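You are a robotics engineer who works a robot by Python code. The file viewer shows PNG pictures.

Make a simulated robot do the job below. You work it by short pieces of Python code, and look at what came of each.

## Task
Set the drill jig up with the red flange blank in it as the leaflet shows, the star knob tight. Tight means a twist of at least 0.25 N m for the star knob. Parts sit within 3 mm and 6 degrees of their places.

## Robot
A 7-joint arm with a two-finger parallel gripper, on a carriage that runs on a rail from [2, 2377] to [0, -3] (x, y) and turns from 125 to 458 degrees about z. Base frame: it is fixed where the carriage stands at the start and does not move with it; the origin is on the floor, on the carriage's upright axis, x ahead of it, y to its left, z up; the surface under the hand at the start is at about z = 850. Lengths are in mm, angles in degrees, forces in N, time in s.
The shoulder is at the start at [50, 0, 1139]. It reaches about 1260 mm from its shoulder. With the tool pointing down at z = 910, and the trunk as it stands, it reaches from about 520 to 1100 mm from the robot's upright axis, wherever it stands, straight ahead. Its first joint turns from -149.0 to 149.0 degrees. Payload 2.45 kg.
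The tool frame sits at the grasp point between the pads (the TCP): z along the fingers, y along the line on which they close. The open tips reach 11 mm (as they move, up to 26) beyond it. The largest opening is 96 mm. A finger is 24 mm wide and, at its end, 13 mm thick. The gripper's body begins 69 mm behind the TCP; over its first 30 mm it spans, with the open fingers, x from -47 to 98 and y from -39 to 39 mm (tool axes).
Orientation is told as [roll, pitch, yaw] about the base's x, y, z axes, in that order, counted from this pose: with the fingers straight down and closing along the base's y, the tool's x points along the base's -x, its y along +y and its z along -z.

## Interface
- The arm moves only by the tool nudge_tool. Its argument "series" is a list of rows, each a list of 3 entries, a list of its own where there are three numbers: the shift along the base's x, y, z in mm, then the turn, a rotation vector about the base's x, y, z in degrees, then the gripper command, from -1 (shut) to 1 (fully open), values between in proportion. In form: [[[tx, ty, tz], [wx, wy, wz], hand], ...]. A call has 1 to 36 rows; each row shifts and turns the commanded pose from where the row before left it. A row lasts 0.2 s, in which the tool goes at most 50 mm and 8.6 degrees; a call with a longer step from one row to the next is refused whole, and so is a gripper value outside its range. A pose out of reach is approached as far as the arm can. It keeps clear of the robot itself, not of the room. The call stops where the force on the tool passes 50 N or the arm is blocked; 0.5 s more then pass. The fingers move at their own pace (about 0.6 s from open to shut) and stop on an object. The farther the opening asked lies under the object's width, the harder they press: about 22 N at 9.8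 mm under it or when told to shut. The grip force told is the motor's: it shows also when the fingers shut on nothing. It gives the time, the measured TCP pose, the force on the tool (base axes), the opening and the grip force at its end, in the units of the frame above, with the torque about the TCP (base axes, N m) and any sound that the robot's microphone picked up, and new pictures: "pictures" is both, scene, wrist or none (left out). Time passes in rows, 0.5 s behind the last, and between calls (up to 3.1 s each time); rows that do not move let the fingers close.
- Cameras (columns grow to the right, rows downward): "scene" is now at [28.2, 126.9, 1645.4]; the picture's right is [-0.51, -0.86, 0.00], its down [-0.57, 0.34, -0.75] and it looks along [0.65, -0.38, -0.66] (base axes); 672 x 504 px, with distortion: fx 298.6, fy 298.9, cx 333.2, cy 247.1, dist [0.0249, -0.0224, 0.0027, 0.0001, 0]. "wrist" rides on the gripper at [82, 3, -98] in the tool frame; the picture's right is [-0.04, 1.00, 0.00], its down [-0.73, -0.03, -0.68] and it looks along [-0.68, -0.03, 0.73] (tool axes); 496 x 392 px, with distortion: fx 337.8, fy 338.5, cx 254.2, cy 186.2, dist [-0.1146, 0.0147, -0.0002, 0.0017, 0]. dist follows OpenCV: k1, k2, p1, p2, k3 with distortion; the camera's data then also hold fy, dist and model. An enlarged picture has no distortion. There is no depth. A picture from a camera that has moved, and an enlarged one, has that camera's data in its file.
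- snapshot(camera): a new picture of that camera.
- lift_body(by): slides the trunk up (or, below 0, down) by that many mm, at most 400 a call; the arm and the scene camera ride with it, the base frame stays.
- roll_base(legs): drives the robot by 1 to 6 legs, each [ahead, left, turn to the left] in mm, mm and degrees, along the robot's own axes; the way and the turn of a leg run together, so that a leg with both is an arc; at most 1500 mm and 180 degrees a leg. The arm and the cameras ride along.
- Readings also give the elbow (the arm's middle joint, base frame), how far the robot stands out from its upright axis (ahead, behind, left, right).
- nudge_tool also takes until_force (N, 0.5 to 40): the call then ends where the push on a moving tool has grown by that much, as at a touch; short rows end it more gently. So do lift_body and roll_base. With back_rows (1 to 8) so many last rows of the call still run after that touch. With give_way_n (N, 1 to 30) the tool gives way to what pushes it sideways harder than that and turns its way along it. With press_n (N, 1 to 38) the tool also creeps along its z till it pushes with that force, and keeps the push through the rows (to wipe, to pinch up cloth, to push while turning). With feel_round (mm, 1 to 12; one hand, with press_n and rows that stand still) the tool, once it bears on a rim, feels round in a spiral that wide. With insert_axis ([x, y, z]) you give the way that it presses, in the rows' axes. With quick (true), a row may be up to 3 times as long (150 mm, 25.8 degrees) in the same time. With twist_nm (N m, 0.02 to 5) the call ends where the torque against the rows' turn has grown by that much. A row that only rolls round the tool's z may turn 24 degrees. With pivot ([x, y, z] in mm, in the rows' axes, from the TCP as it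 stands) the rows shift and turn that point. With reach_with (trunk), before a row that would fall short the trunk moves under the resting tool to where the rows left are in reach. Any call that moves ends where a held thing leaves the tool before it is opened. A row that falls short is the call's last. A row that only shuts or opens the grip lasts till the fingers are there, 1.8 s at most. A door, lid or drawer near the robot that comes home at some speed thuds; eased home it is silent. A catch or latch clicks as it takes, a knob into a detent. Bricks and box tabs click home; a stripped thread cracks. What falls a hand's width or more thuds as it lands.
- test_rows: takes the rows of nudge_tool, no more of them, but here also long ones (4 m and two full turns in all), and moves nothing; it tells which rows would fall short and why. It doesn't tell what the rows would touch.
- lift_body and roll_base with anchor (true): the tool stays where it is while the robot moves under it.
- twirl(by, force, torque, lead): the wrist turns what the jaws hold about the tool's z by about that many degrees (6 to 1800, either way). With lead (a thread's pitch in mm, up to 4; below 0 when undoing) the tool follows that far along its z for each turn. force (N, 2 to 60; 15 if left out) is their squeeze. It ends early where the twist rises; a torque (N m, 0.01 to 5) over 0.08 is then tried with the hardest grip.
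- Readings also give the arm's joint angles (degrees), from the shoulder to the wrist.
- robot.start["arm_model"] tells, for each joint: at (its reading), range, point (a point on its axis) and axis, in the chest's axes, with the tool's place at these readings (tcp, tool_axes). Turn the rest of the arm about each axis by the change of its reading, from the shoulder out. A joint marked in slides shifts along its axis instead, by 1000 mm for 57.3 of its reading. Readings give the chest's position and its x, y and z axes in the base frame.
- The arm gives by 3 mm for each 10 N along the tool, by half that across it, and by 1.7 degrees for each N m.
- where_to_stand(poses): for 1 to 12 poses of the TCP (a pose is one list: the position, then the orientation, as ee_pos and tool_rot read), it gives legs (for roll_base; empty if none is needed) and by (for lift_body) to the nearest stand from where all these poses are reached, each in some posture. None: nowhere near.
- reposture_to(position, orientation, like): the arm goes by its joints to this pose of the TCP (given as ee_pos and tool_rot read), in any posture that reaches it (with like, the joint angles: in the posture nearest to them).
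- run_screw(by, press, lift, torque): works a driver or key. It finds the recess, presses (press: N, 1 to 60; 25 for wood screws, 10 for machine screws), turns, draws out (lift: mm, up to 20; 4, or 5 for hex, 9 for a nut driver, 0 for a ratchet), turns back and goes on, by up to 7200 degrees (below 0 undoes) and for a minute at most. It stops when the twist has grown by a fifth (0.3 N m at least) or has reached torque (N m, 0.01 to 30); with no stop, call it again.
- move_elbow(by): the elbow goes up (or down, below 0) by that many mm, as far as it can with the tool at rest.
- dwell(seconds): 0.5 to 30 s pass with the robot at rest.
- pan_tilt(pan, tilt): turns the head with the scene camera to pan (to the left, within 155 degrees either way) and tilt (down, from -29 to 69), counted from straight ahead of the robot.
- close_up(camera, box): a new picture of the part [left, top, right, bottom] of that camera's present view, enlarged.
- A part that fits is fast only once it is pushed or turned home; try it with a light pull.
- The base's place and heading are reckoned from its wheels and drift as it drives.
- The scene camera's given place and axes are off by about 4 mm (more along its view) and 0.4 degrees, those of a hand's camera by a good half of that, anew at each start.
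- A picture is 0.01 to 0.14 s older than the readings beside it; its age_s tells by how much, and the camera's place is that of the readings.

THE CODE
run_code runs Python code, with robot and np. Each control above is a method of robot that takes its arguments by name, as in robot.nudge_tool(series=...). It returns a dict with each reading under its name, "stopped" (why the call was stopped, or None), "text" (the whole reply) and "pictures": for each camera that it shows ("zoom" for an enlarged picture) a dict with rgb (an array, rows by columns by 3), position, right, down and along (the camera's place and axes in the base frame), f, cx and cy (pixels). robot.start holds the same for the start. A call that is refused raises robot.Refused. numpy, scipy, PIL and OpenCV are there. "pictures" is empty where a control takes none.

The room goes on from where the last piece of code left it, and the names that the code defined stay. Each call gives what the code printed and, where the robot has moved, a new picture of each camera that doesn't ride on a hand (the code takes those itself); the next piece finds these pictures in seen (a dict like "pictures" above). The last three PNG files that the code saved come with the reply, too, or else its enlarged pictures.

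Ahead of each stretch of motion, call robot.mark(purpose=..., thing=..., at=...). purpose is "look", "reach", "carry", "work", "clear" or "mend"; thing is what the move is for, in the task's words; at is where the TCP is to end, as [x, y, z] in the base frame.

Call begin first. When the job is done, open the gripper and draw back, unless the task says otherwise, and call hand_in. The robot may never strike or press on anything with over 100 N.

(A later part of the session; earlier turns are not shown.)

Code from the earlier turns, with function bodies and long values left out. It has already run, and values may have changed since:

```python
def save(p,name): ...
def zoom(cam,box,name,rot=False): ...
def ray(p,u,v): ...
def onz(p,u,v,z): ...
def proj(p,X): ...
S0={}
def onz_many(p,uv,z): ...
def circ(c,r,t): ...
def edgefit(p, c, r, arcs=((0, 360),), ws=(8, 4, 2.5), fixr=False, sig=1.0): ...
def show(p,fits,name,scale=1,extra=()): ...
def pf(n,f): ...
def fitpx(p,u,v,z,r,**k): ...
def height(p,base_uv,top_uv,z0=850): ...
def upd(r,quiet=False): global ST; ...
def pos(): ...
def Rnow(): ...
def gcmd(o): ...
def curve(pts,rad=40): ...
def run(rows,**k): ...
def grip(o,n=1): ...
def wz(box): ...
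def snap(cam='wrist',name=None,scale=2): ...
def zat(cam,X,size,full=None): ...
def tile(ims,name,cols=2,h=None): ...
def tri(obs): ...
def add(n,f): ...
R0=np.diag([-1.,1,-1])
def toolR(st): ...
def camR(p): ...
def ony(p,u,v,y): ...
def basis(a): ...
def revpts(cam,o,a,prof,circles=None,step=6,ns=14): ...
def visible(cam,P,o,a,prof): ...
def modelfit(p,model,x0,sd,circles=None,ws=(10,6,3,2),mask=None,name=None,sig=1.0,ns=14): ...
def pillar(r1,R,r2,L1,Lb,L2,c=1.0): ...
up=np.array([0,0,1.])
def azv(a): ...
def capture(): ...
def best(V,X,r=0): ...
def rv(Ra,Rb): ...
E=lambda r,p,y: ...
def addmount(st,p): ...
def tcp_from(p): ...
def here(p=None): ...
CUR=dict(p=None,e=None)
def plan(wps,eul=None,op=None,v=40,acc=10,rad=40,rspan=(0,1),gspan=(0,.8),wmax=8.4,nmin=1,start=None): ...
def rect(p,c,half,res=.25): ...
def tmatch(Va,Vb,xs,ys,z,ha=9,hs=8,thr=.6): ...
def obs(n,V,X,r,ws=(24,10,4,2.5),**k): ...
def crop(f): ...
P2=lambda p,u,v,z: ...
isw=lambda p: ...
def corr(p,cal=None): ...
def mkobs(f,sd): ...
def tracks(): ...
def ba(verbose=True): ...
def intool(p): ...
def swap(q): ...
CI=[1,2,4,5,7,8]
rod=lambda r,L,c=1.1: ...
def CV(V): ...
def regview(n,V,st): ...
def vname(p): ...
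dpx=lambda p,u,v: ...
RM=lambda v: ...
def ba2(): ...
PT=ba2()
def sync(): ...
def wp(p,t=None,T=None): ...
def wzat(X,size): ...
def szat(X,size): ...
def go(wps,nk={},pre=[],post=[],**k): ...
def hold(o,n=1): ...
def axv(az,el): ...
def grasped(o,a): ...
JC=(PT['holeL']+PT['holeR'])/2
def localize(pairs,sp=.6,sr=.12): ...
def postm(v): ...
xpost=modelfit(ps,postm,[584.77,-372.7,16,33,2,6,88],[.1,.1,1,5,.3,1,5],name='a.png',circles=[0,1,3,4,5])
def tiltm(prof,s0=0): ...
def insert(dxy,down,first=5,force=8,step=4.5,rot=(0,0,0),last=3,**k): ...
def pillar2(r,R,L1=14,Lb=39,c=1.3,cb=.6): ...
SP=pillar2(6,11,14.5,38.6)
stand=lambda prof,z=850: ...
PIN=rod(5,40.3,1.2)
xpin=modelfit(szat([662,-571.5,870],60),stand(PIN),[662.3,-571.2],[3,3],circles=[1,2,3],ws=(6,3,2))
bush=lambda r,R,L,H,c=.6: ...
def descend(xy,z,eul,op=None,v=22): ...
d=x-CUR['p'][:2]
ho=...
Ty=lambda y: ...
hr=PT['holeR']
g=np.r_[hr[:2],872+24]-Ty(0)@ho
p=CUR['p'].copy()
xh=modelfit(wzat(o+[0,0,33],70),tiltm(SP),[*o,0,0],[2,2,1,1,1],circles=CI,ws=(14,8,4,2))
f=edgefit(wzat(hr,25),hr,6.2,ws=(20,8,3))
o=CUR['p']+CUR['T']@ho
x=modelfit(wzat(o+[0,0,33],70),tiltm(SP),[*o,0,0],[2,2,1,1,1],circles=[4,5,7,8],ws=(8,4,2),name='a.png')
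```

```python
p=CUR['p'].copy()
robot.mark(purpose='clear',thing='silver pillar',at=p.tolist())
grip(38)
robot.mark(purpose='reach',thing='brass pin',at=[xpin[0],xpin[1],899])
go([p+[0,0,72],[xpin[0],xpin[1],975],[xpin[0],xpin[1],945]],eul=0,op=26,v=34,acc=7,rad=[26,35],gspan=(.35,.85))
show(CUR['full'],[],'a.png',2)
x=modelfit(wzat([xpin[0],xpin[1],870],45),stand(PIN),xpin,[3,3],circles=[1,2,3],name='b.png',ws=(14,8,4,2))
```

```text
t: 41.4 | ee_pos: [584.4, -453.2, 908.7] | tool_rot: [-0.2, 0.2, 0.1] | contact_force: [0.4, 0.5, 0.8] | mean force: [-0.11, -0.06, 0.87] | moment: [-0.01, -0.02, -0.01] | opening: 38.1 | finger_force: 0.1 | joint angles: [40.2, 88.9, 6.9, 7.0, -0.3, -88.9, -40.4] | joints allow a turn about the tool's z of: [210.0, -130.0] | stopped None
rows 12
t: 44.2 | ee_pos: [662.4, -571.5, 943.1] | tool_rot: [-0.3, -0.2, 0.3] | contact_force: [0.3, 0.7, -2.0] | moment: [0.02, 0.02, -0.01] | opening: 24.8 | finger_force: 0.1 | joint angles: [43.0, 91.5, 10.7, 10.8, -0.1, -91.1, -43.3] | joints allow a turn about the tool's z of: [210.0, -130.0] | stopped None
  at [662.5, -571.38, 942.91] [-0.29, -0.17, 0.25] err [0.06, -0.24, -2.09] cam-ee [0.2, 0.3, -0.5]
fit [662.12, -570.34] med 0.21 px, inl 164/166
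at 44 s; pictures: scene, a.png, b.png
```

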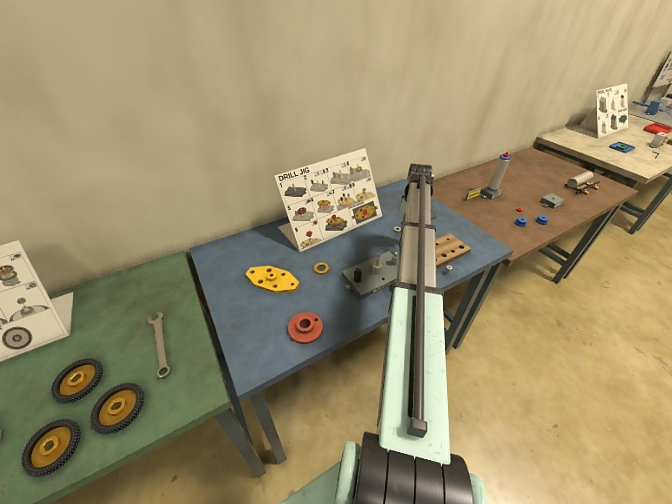

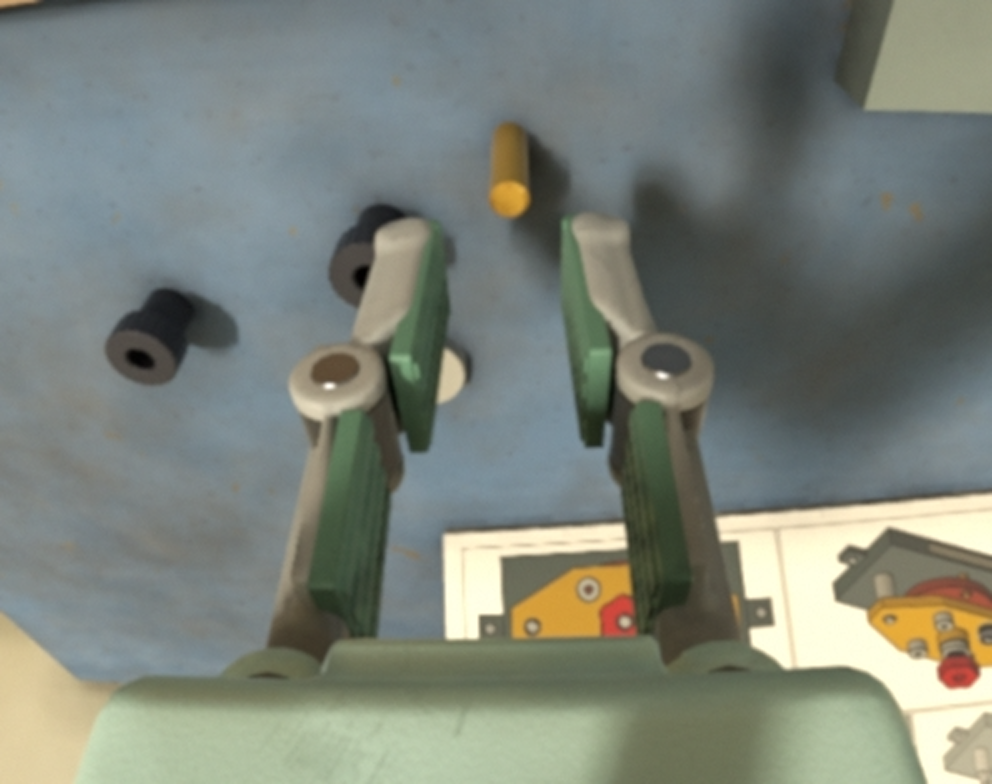

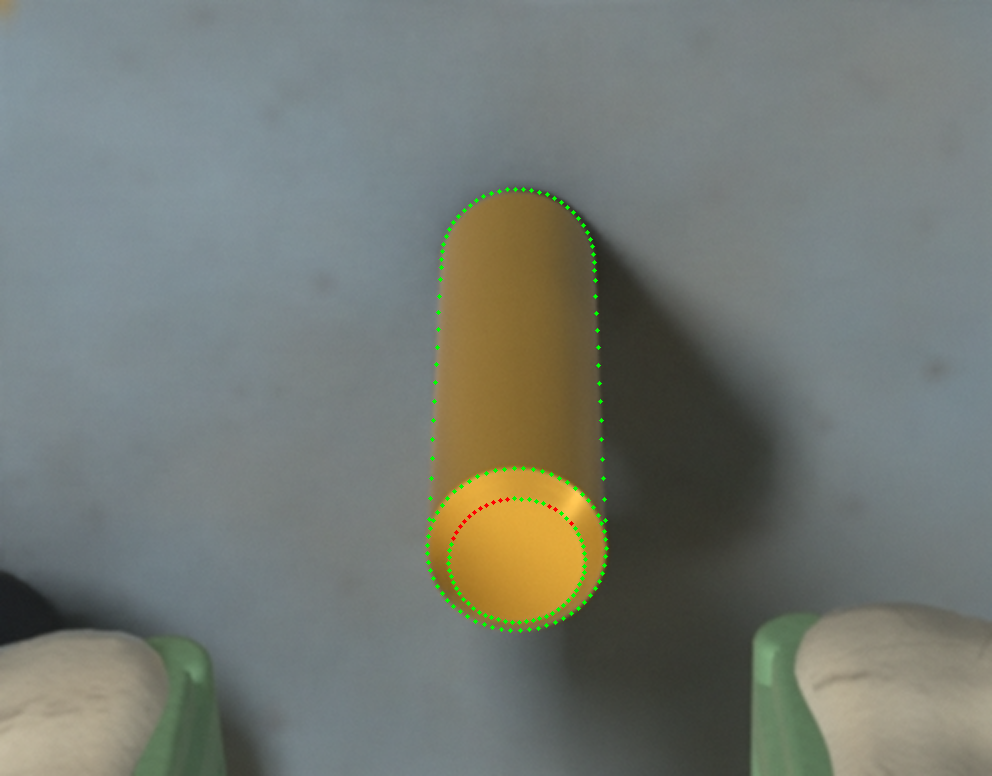

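```python
def pick(x,z,eul,prof,circ_,hmid,size,op=None,tol=1.6):
    descend(x,z,eul,op=op)
    x=modelfit(wzat([x[0],x[1],850+hmid],size),stand(prof),x[:2],[3,3],circles=circ_,ws=(16,8,4,2),name='a.png')
    d=CUR['T'].T@np.r_[x-CUR['p'][:2],0]; print('offset in tool',d)
    if abs(d[1])<tol and abs(d[0])<4:
        grip(0); sync()
        xh=modelfit(wzat([x[0],x[1],850+hmid],size),tiltm(prof),[x[0],x[1],850,0,0],[2,2,.5,.7,.7],circles=circ_,ws=(16,8,4,2),name='a.png')
        h=grasped(xh[:3],np.array([xh[3],xh[4],57.3])/57.3); print(h); return h
    print('NOT GRIPPED'); return None,None
robot.mark(purpose='reach',thing='brass pin',at=[x[0],x[1],899])
ho,ha=pick(x,899,0,PIN,[1,2,3],20,45)
```

```text
rows 5
t: 45.6 | ee_pos: [662.4, -571.0, 899.1] | tool_rot: [0.0, 0.2, -0.3] | contact_force: [-0.2, -0.5, -0.1] | moment: [0.01, -0.01, 0.04] | opening: 24.8 | finger_force: 0.0 | joint angles: [43.0, 88.4, 10.8, 10.9, -0.2, -88.6, -42.7] | joints allow a turn about the tool's z of: [210.0, -130.0] | stopped None
  at [661.96, -570.83, 898.87] [-0.03, 0.27, -0.31] err [-0.16, -0.49, -0.13] cam-ee [-1.1, 0.4, -0.6]
fit [662.22, -570.57] med 0.25 px, inl 160/172
offset in tool [-0.258  0.263 -0.001]
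t: 46.4 | ee_pos: [662.4, -571.0, 899.0] | tool_rot: [0.0, 0.2, -0.3] | contact_force: [0.4, -0.3, 0.5] | mean force: [-0.23, 0.08, 0.05] | moment: [0.02, 0.0, -0.03] | opening: 10.0 | finger_force: 22.0 | joint angles: [43.0, 88.4, 10.8, 10.9, -0.2, -88.5, -42.7] | joints allow a turn about the tool's z of: [210.0, -130.0] | stopped None
fit [662.7, -570.85, 849.57, -0.19, 0.03] med 0.24 px, inl 145/166
(array([-1.006,  0.032, 49.15 ]), array([ 0.008, -0.   , -1.   ]))
at 46 s; pictures: scene, a.png
```

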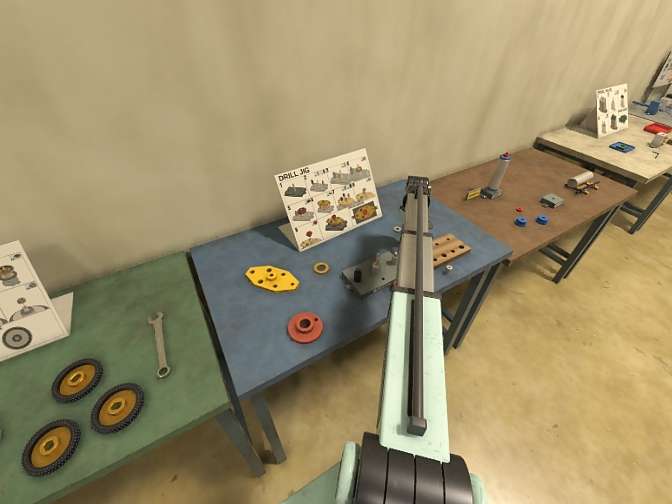

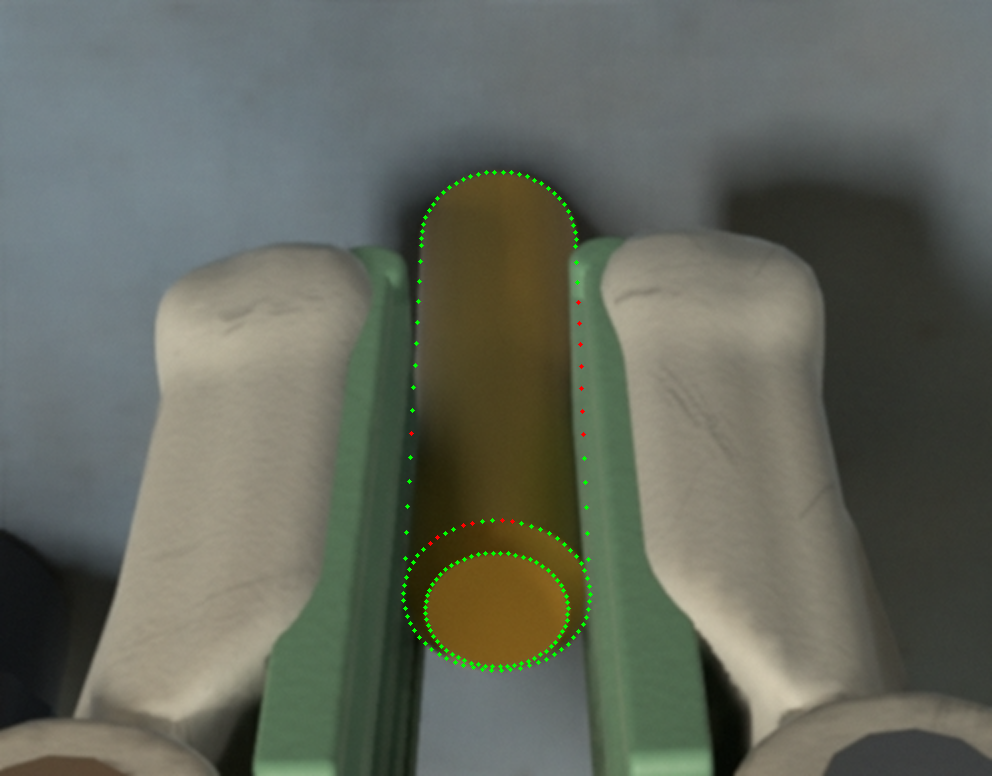

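```python
hp=PT['holeP']; g=np.r_[hp[:2],872+24]-Ty(0)@ho; p=CUR['p'].copy()
robot.mark(purpose='carry',thing='brass pin',at=(g-[0,0,40]).tolist())
go([np.r_[p[:2],990],np.r_[g[:2],1004],g],eul=0,v=38,acc=7,rad=[55,24])
show(CUR['full'],[],'a.png',2)
o=CUR['p']+CUR['T']@ho
xh=modelfit(wzat(o+[0,0,20],45),tiltm(PIN),[*o,0,0],[2,2,.3,1,1],circles=[1,2,3],ws=(14,8,4,2)); print(o)
f=edgefit(wzat(hp,25),hp,5.2,ws=(20,8,3));pf('P',f); show(f['p'],[f],'b.png');
```

```text
rows 15
t: 49.8 | ee_pos: [543.2, -372.8, 945.9] | tool_rot: [-0.1, 0.0, 0.1] | contact_force: [0.1, -0.2, -0.2] | moment: [-0.04, 0.02, 0.01] | opening: 10.0 | finger_force: 21.7 | joint angles: [37.1, 92.2, 4.5, 4.6, 0.0, -92.2, -37.2] | joints allow a turn about the tool's z of: [210.0, -130.0] | stopped None
  at [543.03, -372.92, 946.14] [-0.07, 0.04, 0.08] err [-0.59, -0.21, 0.99] cam-ee [-0.4, -0.3, 0.6]
fit [544.13, -372.91, 896.98, -0.56, 0.01] med 0.28 px, inl 137/161
[ 544.002 -372.942  896.986]
P [544.49, -372.83, 871.09] r 5.25 rms 0.02 n 90/90
at 50 s; pictures: scene, a.png, b.png
```

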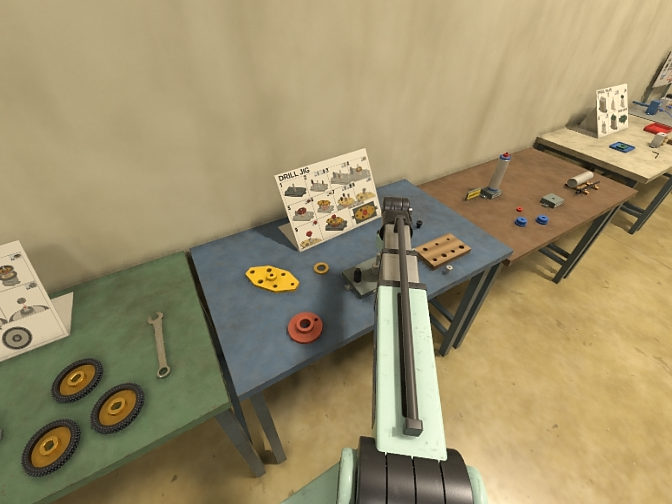

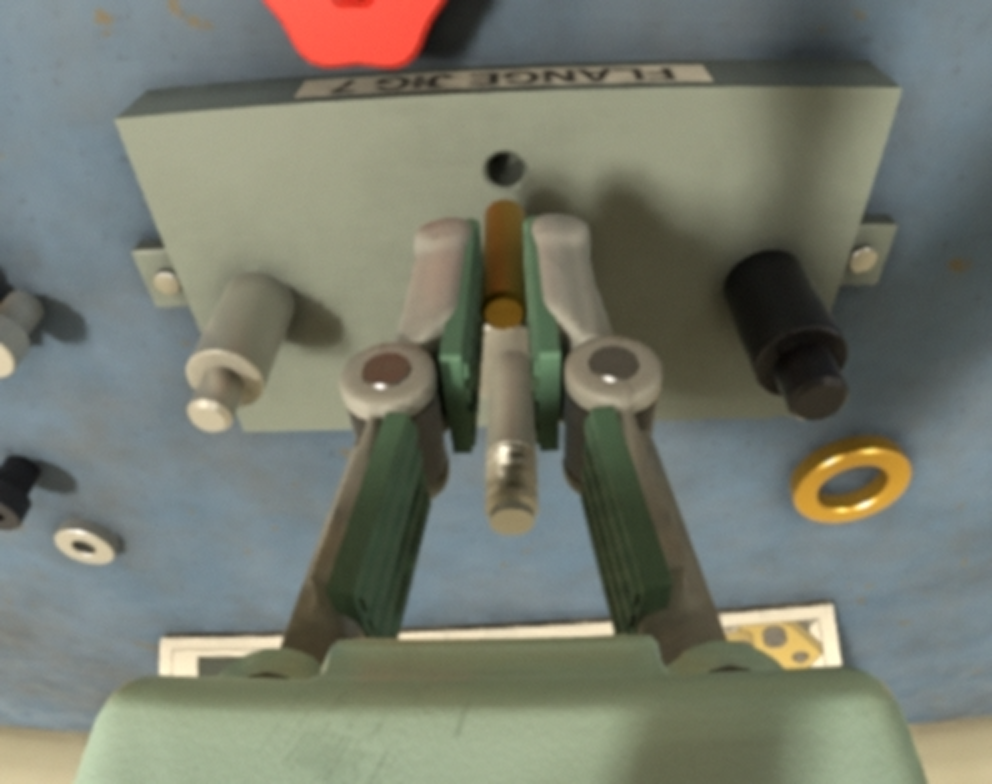

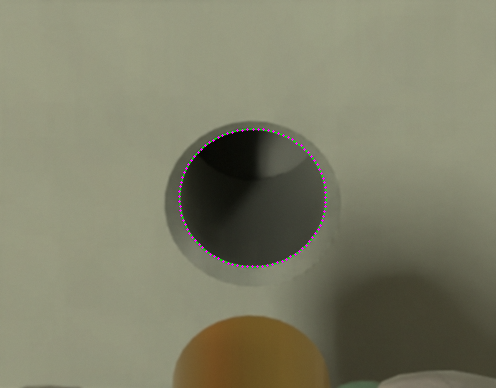

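```python
o_,d_=ray(f['p'],253,179); zb=(o_+d_*((f['c'][0]+5.25-o_[0])/d_[0]))[2]; print('bottom',zb)
assert 851<zb<862
insert(f['c'][:2]-xh[:2],xh[2]-zb+2.2,first=9,step=5,rot=(0,.4,0),force=6)
o=CUR['p']+CUR['T']@ho; print(o)
show(CUR['full'],[],'a.png',2);
```

```text
bottom 856.8941309538377
t: 52.3 | ee_pos: [543.2, -372.0, 904.8] | tool_rot: [-0.1, 0.0, 0.1] | contact_force: [-0.1, -0.6, 2.8] | moment: [-0.02, -0.01, 0.0] | opening: 10.0 | finger_force: 21.9 | joint angles: [37.1, 88.4, 4.5, 4.6, 0.0, -88.4, -37.1] | joints allow a turn about the tool's z of: [210.0, -130.0] | stopped None
  at [543.6, -372.29, 904.62] [-0.12, 0.09, 0.09] moved [0.57, 0.63, -41.52]
[ 544.53  -372.355  855.47 ]
at 52 s; pictures: scene, a.png
```

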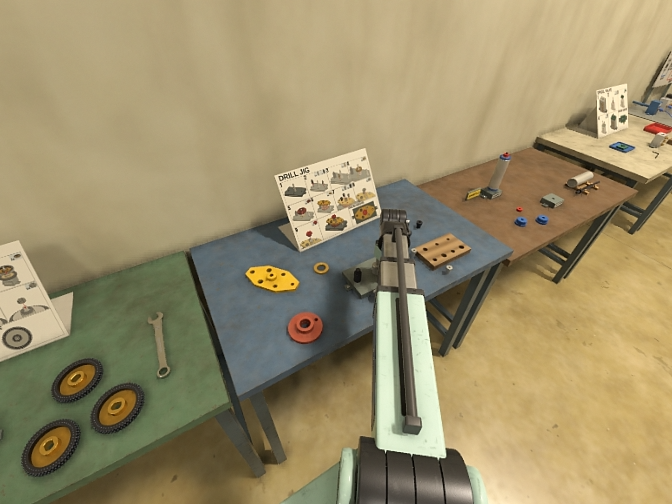

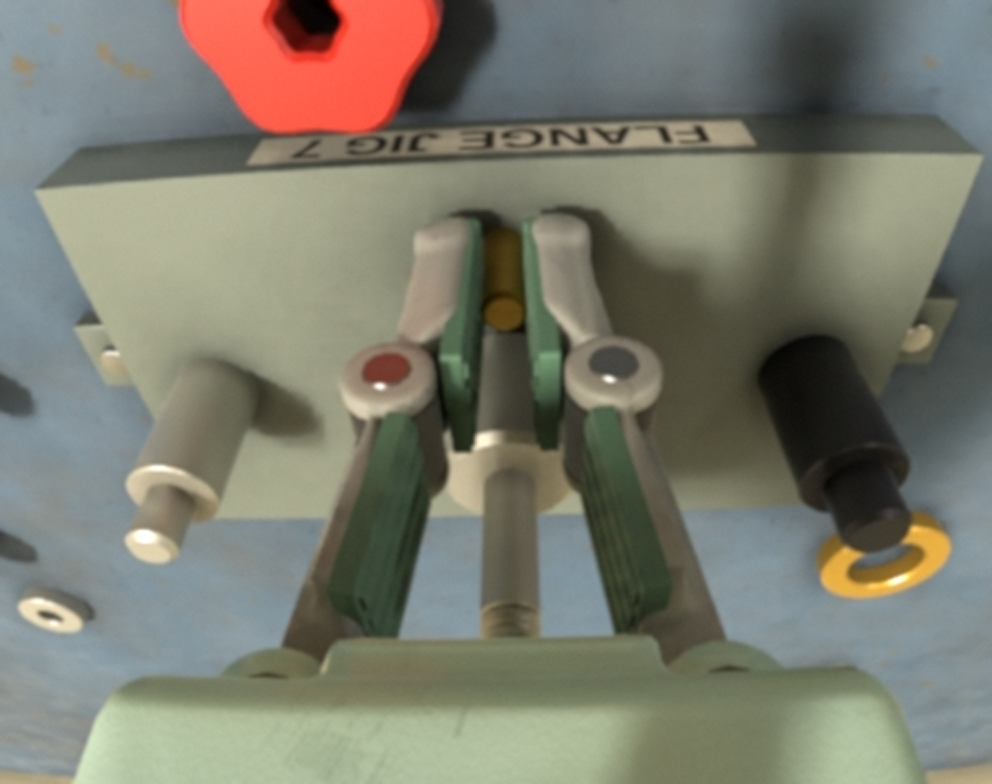

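```python
xr=modelfit(S0['ring2'],lambda v:(np.array([v[0],v[1],850]),up,rod(v[2],v[3],.8)),[712.5,-219.6,26,8],[2,2,2,2],circles=[1,2])
p=CUR['p'].copy()
robot.mark(purpose='clear',thing='brass pin',at=p.tolist())
grip(26)
robot.mark(purpose='reach',thing='brass ring',at=[xr[0],xr[1],875])
go([np.r_[p[:2],1012],[xr[0],xr[1],985],[xr[0],xr[1],925]],eul=0,op=66,v=40,acc=8,rad=[30,40],gspan=(.3,.8))
show(CUR['full'],[],'a.png',2)
RING=rod(xr[2],xr[3],.8)
x=modelfit(wzat([xr[0],xr[1],854],65),lambda v:(np.array([v[0],v[1],850]),up,rod(v[2],v[3],.8)),xr,[3,3,1,1],circles=[1,2],name='b.png',ws=(14,8,4,2))
```

```text
fit [705.74, -216.59, 24.34, 12.27] med 0.50 px, inl 59/80
t: 52.8 | ee_pos: [543.1, -371.8, 904.5] | tool_rot: [0.1, 0.4, 0.0] | contact_force: [-0.3, 0.7, 0.8] | mean force: [-0.07, -0.25, 1.51] | moment: [-0.01, 0.02, -0.04] | opening: 26.1 | finger_force: 0.1 | joint angles: [37.0, 88.3, 4.6, 4.6, 0.0, -88.8, -37.1] | joints allow a turn about the tool's z of: [210.0, -130.0] | stopped None
rows 14
t: 56.1 | ee_pos: [706.9, -216.9, 925.1] | tool_rot: [0.4, 0.2, 0.1] | contact_force: [0.3, 0.0, 0.2] | moment: [0.01, 0.0, -0.01] | opening: 66.2 | finger_force: 0.1 | joint angles: [18.4, 90.2, 6.6, 6.7, 0.2, -90.6, -18.5] | joints allow a turn about the tool's z of: [190.0, -150.0] | stopped None
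  at [706.54, -216.81, 924.78] [0.38, 0.3, 0.08] err [0.8, -0.23, -0.22] cam-ee [-0.9, 0.2, -0.8]
fit [710.9, -218.95, 27.07, 9.53] med 0.18 px, inl 114/114
at 56 s; pictures: scene, a.png, b.png
```

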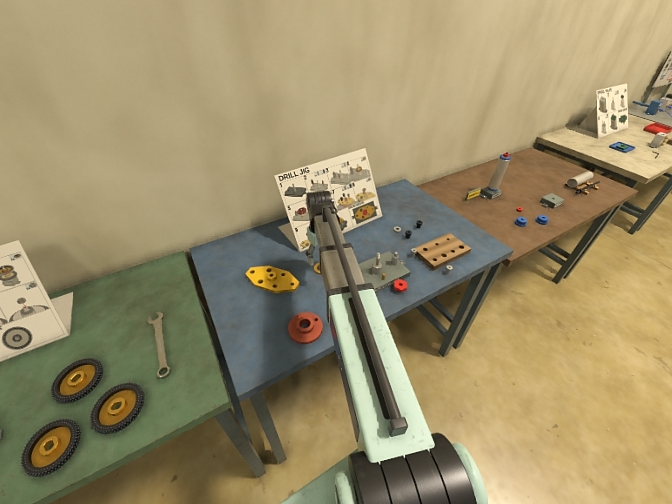

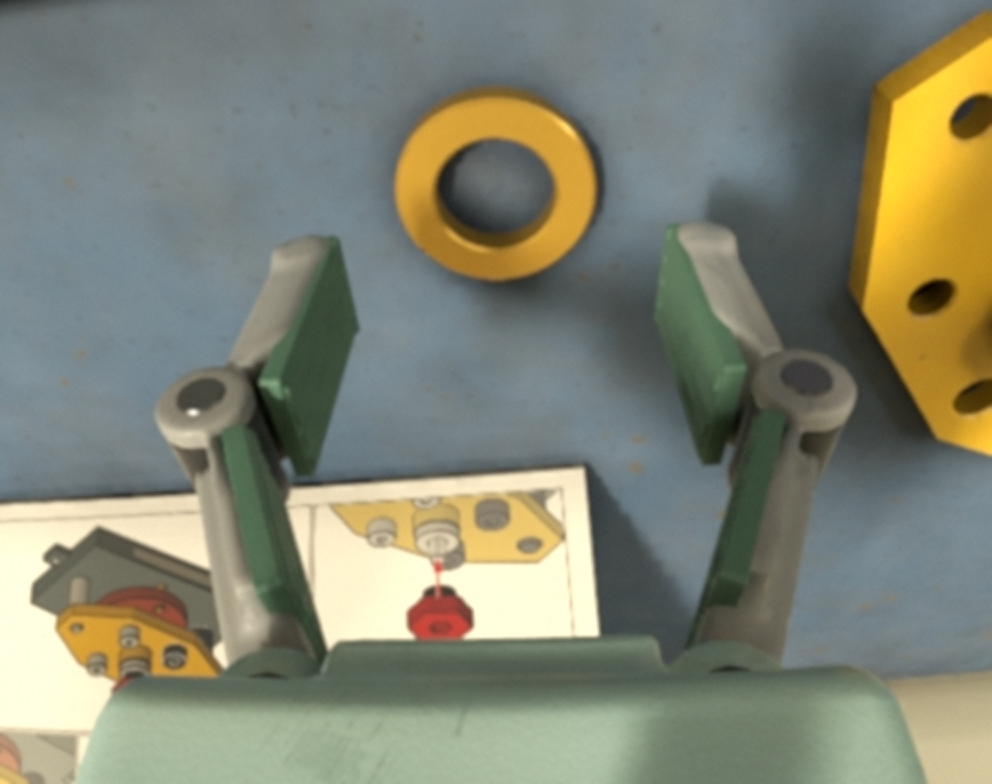

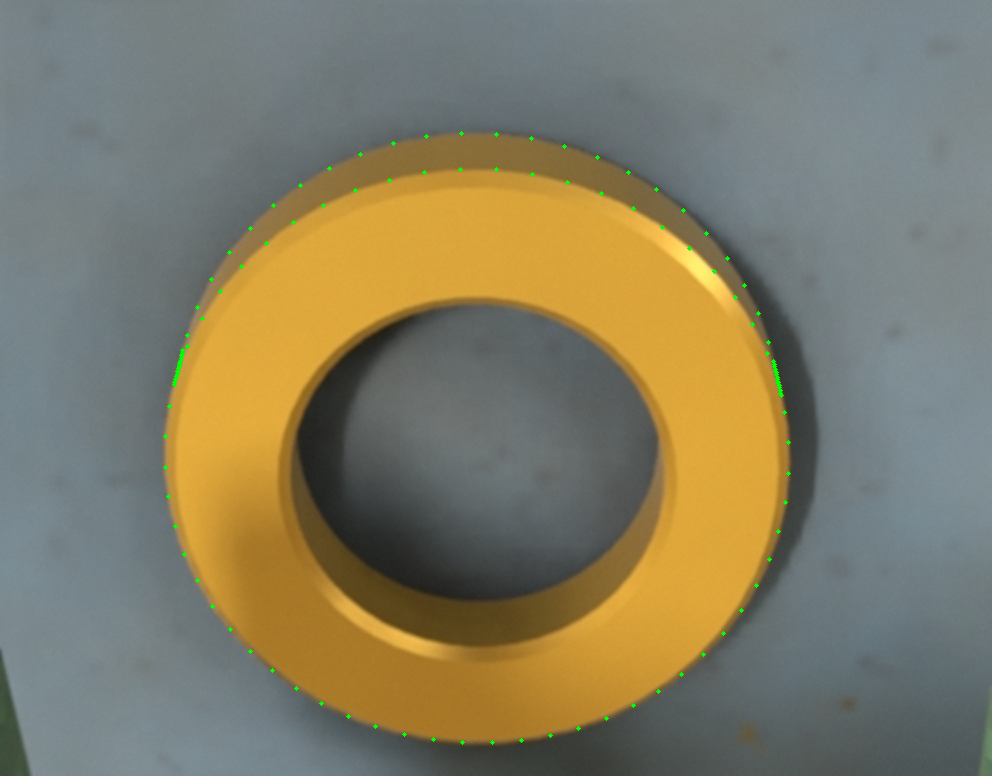

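```python
RING=rod(27,10,1.1)
robot.mark(purpose='reach',thing='brass ring',at=[x[0],x[1],875])
ho,ha=pick(x[:2],875,0,RING,[1,2],5,65,op=66)
```

```text
rows 6
t: 57.7 | ee_pos: [708.9, -220.4, 876.0] | tool_rot: [-0.4, 0.1, 0.1] | contact_force: [-0.1, 0.4, 0.6] | moment: [0.0, -0.01, 0.02] | opening: 66.2 | finger_force: 0.0 | joint angles: [18.3, 86.2, 6.8, 6.8, -0.4, -86.2, -18.3] | joints allow a turn about the tool's z of: [190.0, -150.0] | stopped None
  at [709.88, -219.67, 875.68] [-0.33, 0.13, 0.08] err [-1.03, -0.72, 0.68] cam-ee [2.4, 1.8, -0.8]
fit [709.85, -219.52] med 0.50 px, inl 109/114
offset in tool [ 0.024  0.151 -0.001]
t: 58.9 | ee_pos: [708.8, -220.4, 875.9] | tool_rot: [-0.2, 0.1, 0.1] | contact_force: [0.3, 0.4, 0.1] | mean force: [0.08, -0.06, 0.29] | moment: [0.01, 0.0, 0.01] | opening: 52.6 | finger_force: 21.6 | joint angles: [18.3, 86.2, 6.8, 6.8, -0.2, -86.2, -18.4] | joints allow a turn about the tool's z of: [190.0, -150.0] | stopped None
fit [709.39, -220.42, 850.79, 0.09, 0.22] med 0.23 px, inl 103/114
(array([ 0.064, -0.016, 24.994]), array([ 0.001, -0.   , -1.   ]))
at 59 s; pictures: scene, a.png
```

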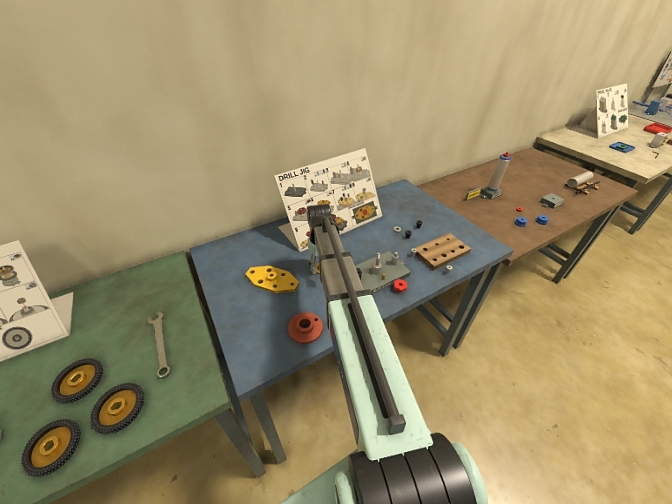

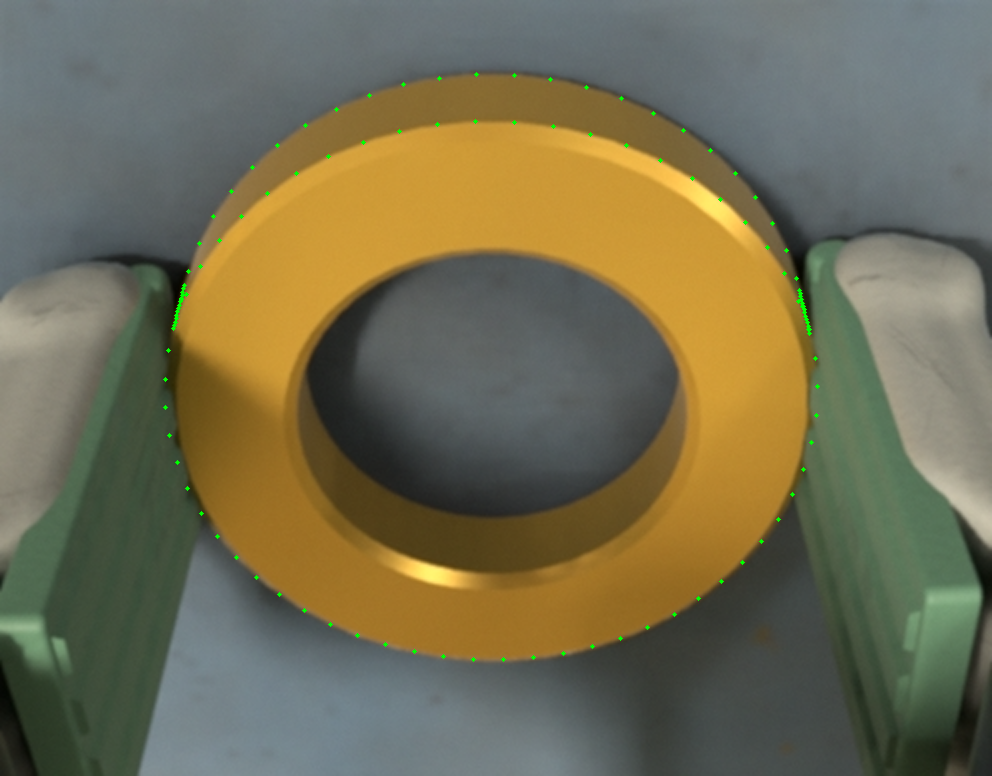

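```python
g=np.r_[JC[:2],942]-Ty(0)@ho; p=CUR['p'].copy()
robot.mark(purpose='carry',thing='brass ring',at=(g-[0,0,70]).tolist())
go([np.r_[p[:2],1000],np.r_[g[:2],1016],g],eul=0,v=34,acc=6,rad=[70,19])
show(CUR['full'],[],'a.png',2)
o=CUR['p']+CUR['T']@ho
xh=modelfit(wzat(o+[0,0,5],65),tiltm(RING),[*o,0,0],[2,2,.3,1,1],circles=[1,2],ws=(10,6,3,2),name='c.png'); print(o)
xq=modelfit(wzat(np.r_[JC[:2],890],60),postm,xpost,[2,2,.02,.05,.02,.02,.02],circles=[0,1,2],name='b.png',ws=(12,6,3,2),mask=lambda P,q:P[:,2]<908)
```

```text
rows 16
t: 62.6 | ee_pos: [584.5, -372.2, 966.8] | tool_rot: [0.0, 0.0, -0.5] | contact_force: [0.1, -0.4, -2.1] | moment: [-0.03, -0.03, 0.0] | opening: 52.6 | finger_force: 22.6 | joint angles: [34.8, 93.9, 5.5, 5.6, -0.1, -93.8, -34.4] | joints allow a turn about the tool's z of: [200.0, -130.0] | stopped None
  at [585.11, -372.16, 966.6] [-0.05, 0.07, -0.47] err [0.27, 0.54, -0.39] cam-ee [1.5, 0.1, -0.5]
fit [585.15, -372.14, 941.27, 0.13, -0.1] med 0.19 px, inl 99/112
[ 585.013 -372.199  941.606]
fit [584.64, -372.77, 16.0, 33.35, 2.27, 6.0, 86.93] med 0.31 px, inl 85/102
at 63 s; pictures: scene, a.png, c.png, b.png
```

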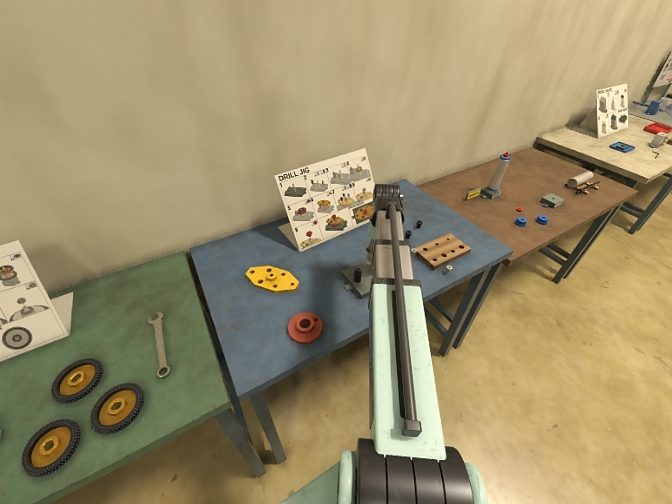

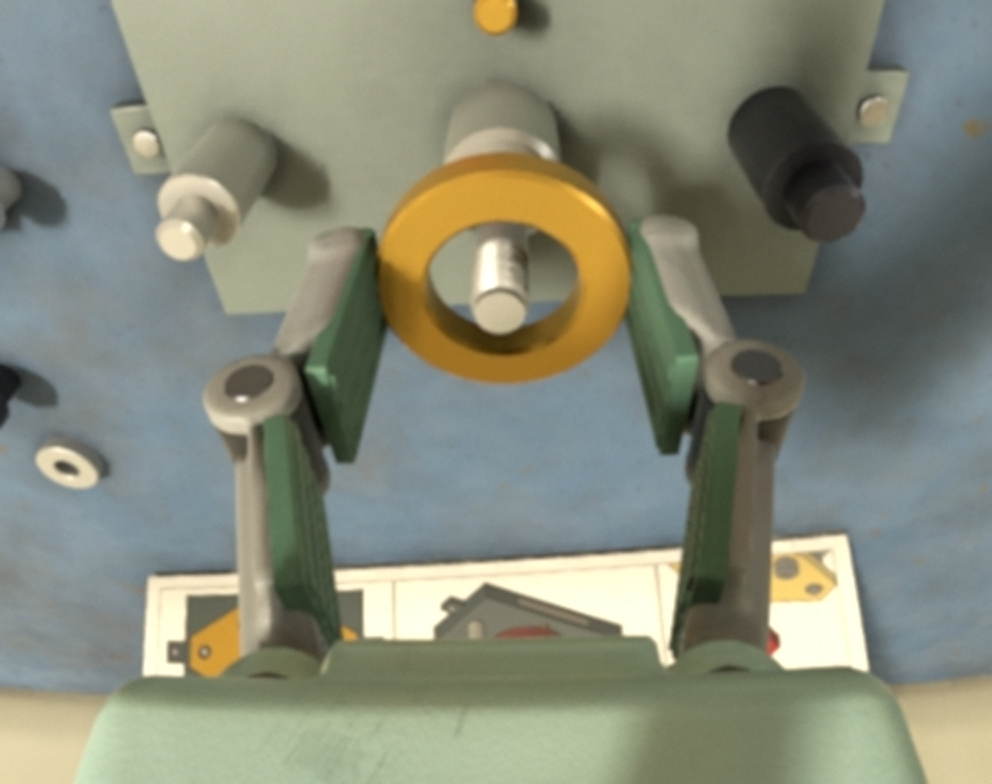

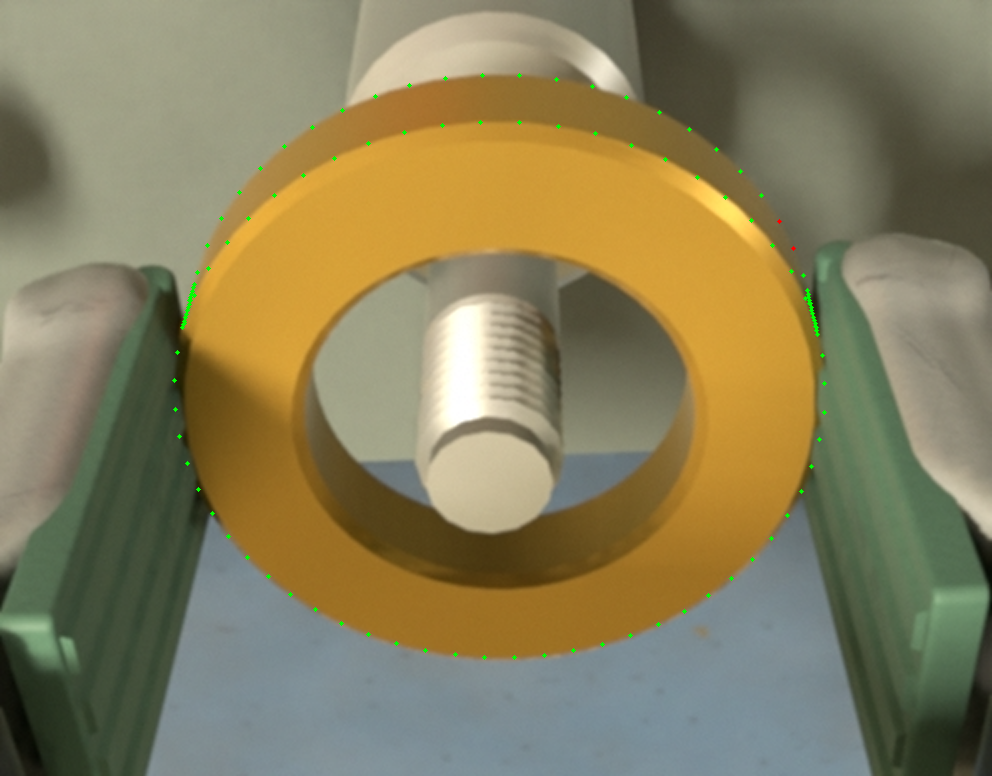

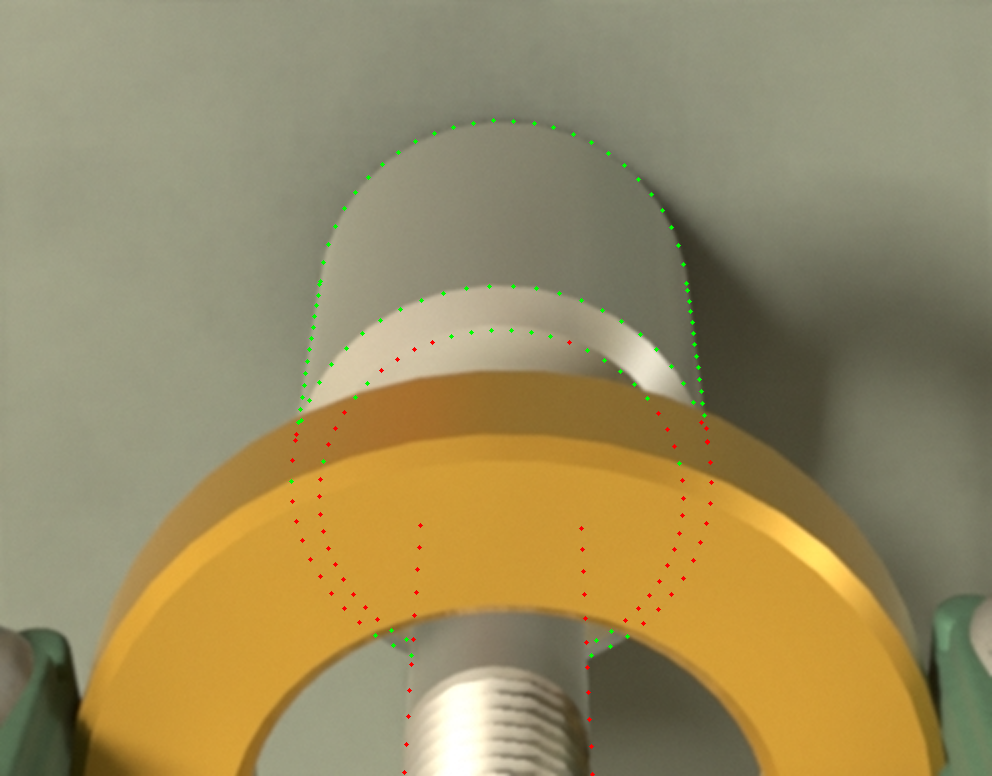

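```python
insert(xq[:2]-xh[:2],xh[2]-872+1.5,first=9,step=5,force=6)
o=CUR['p']+CUR['T']@ho; print(o)
show(CUR['full'],[],'a.png',2);
pfl=corr(S0['flange'])
def flm(v): return np.array([v[0],v[1],850]),up,[(0,v[2]),(v[3],v[2]),(v[3],v[4]),(v[5],v[4])]
c=onz(pfl,320,243,862)
xf=modelfit(pfl,flm,[c[0],c[1],52,12,26,28],[3,3,1,2,1,2],name='b.png')
fh=edgefit(pfl,onz(pfl,424,171,850+xf[3]-1),5.4,ws=(6,3,2)); pf('ph',fh); d=fh['c'][:2]-xf[:2]; print(np.hypot(*d),np.degrees(np.arctan2(d[1],d[0])))
```

```text
t: 66.1 | ee_pos: [585.1, -372.2, 897.4] | tool_rot: [-0.1, 0.0, -0.5] | contact_force: [0.9, -0.5, 5.0] | moment: [-0.1, 0.02, -0.03] | opening: 52.6 | finger_force: 21.6 | joint angles: [34.8, 87.8, 5.5, 5.5, -0.1, -87.7, -34.4] | joints allow a turn about the tool's z of: [200.0, -130.0] | stopped None
  at [584.94, -372.51, 897.47] [-0.2, 0.02, -0.45] moved [-0.17, -0.35, -69.13]
[ 584.868 -372.611  872.472]
fit [515.77, -58.99, 51.86, 11.68, 25.88, 27.19] med 0.22 px, inl 215/223
ph [521.74, -98.7, 860.68] r 5.44 rms 0.05 n 90/90
40.148463966715354 -81.45929965073363
at 66 s; pictures: scene, a.png, b.png
```

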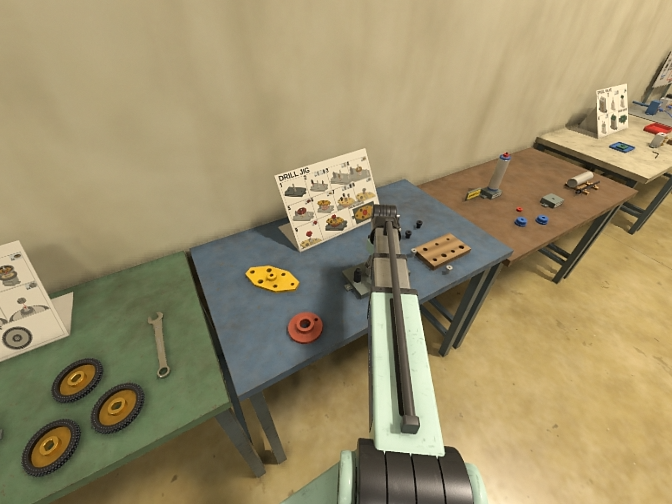

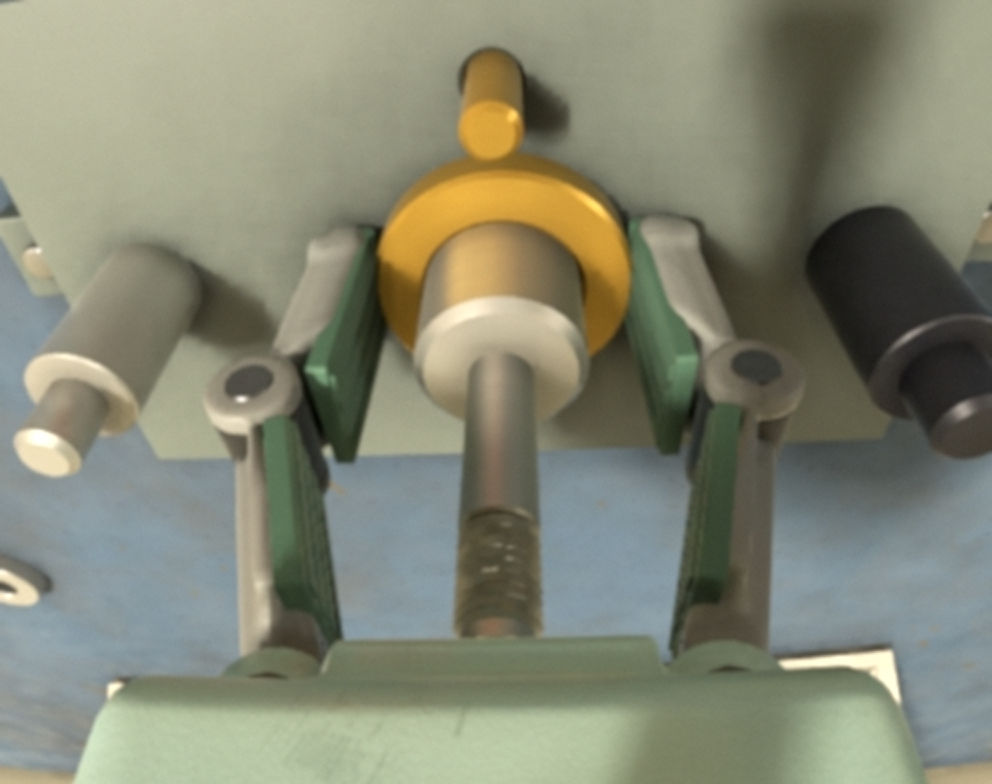

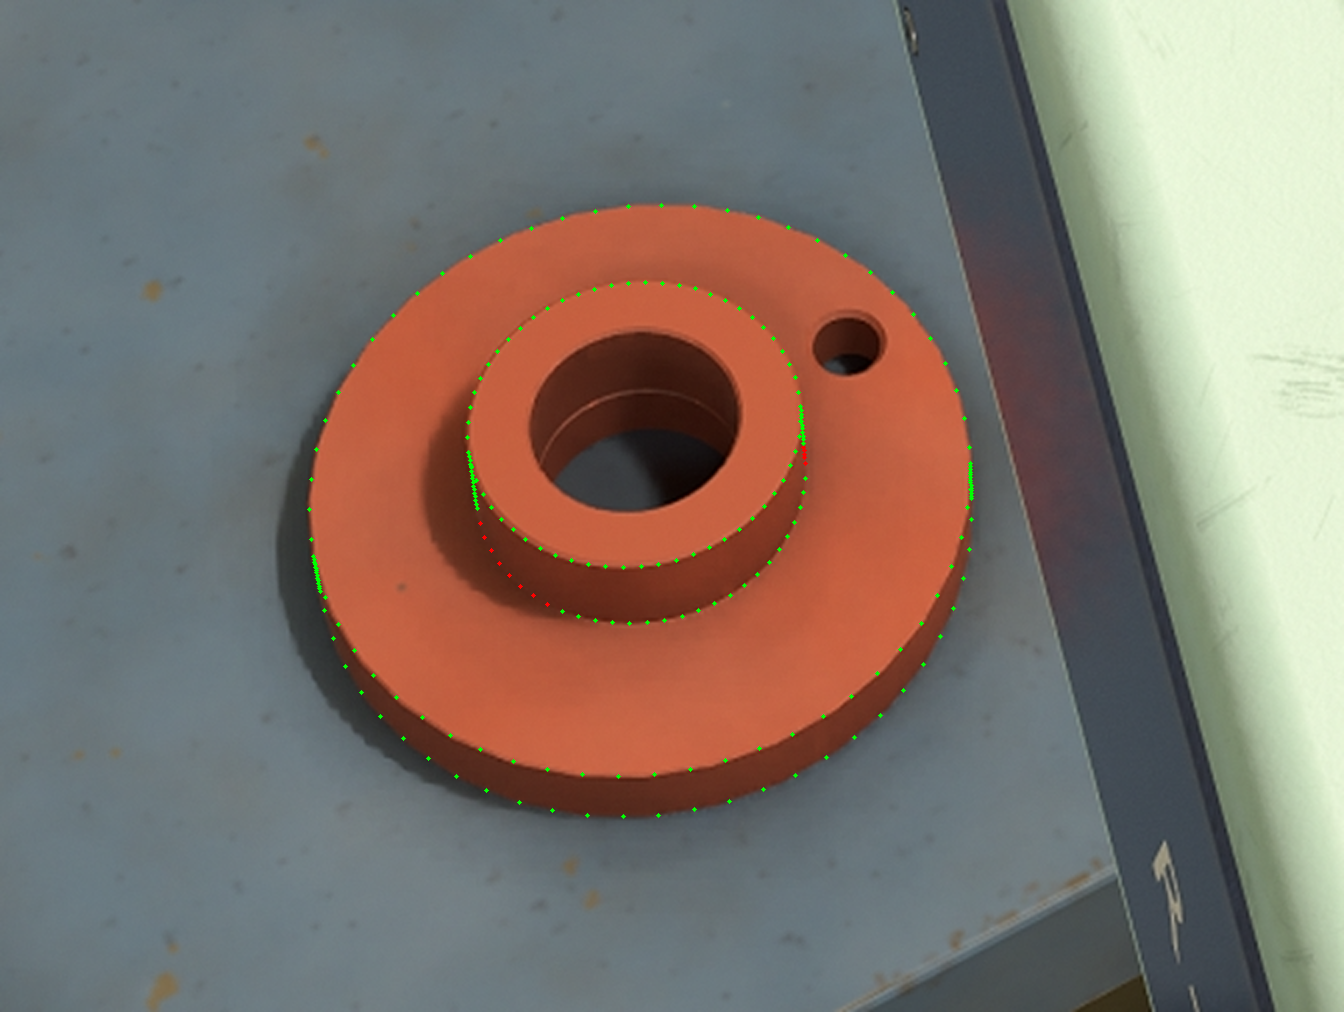

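```python
p=CUR['p'].copy()
wps=[np.r_[p[:2],1020],[xf[0],xf[1],995],[xf[0],xf[1],940]]; kw=dict(eul=55,op=66,v=40,acc=8,rad=[30,45],rspan=(.2,.92))
print(robot.test_rows(series=plan(wps+[[xf[0],xf[1],887]],start=(CUR['p'],CUR['e']),**{**kw,'rad':30}))['text'])
robot.mark(purpose='clear',thing='brass ring',at=p.tolist())
grip(66)
robot.mark(purpose='reach',thing='red flange blank',at=[xf[0],xf[1],887.5])
go(wps,**kw)
show(CUR['full'],[],'a.png',2)
FL=[(0,52),(12,52),(12,26),(28,26)]
x=modelfit(wzat([xf[0],xf[1],862],115),flm,xf,[3,3,.5,1,.5,1],name='b.png',ws=(14,8,4,2))
```

```text
every row is in reach
t: 67.3 | ee_pos: [585.1, -372.2, 897.4] | tool_rot: [-0.1, -0.1, -0.5] | contact_force: [-0.1, 0.3, 0.5] | mean force: [-0.17, 0.1, 0.45] | moment: [0.0, -0.01, 0.0] | opening: 65.9 | finger_force: 0.0 | joint angles: [34.8, 87.8, 5.5, 5.5, -0.1, -87.7, -34.4] | joints allow a turn about the tool's z of: [200.0, -130.0] | stopped None
rows 17
t: 71.2 | ee_pos: [515.0, -58.7, 937.6] | tool_rot: [0.0, -0.4, 55.2] | contact_force: [0.1, -0.2, 0.5] | moment: [0.02, 0.01, 0.01] | opening: 65.9 | finger_force: 0.0 | joint angles: [7.4, 91.9, 0.2, 0.3, 0.3, -91.8, -62.5] | joints allow a turn about the tool's z of: [230.0, -110.0] | stopped None
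  at [514.77, -58.14, 938.09] [0.04, -0.38, 55.19] err [-1.0, 0.86, -1.91] cam-ee [-0.6, 1.4, 1.2]
fit [514.55, -59.3, 51.94, 11.89, 25.82, 26.79] med 0.17 px, inl 168/177
at 71 s; pictures: scene, a.png, b.png
```

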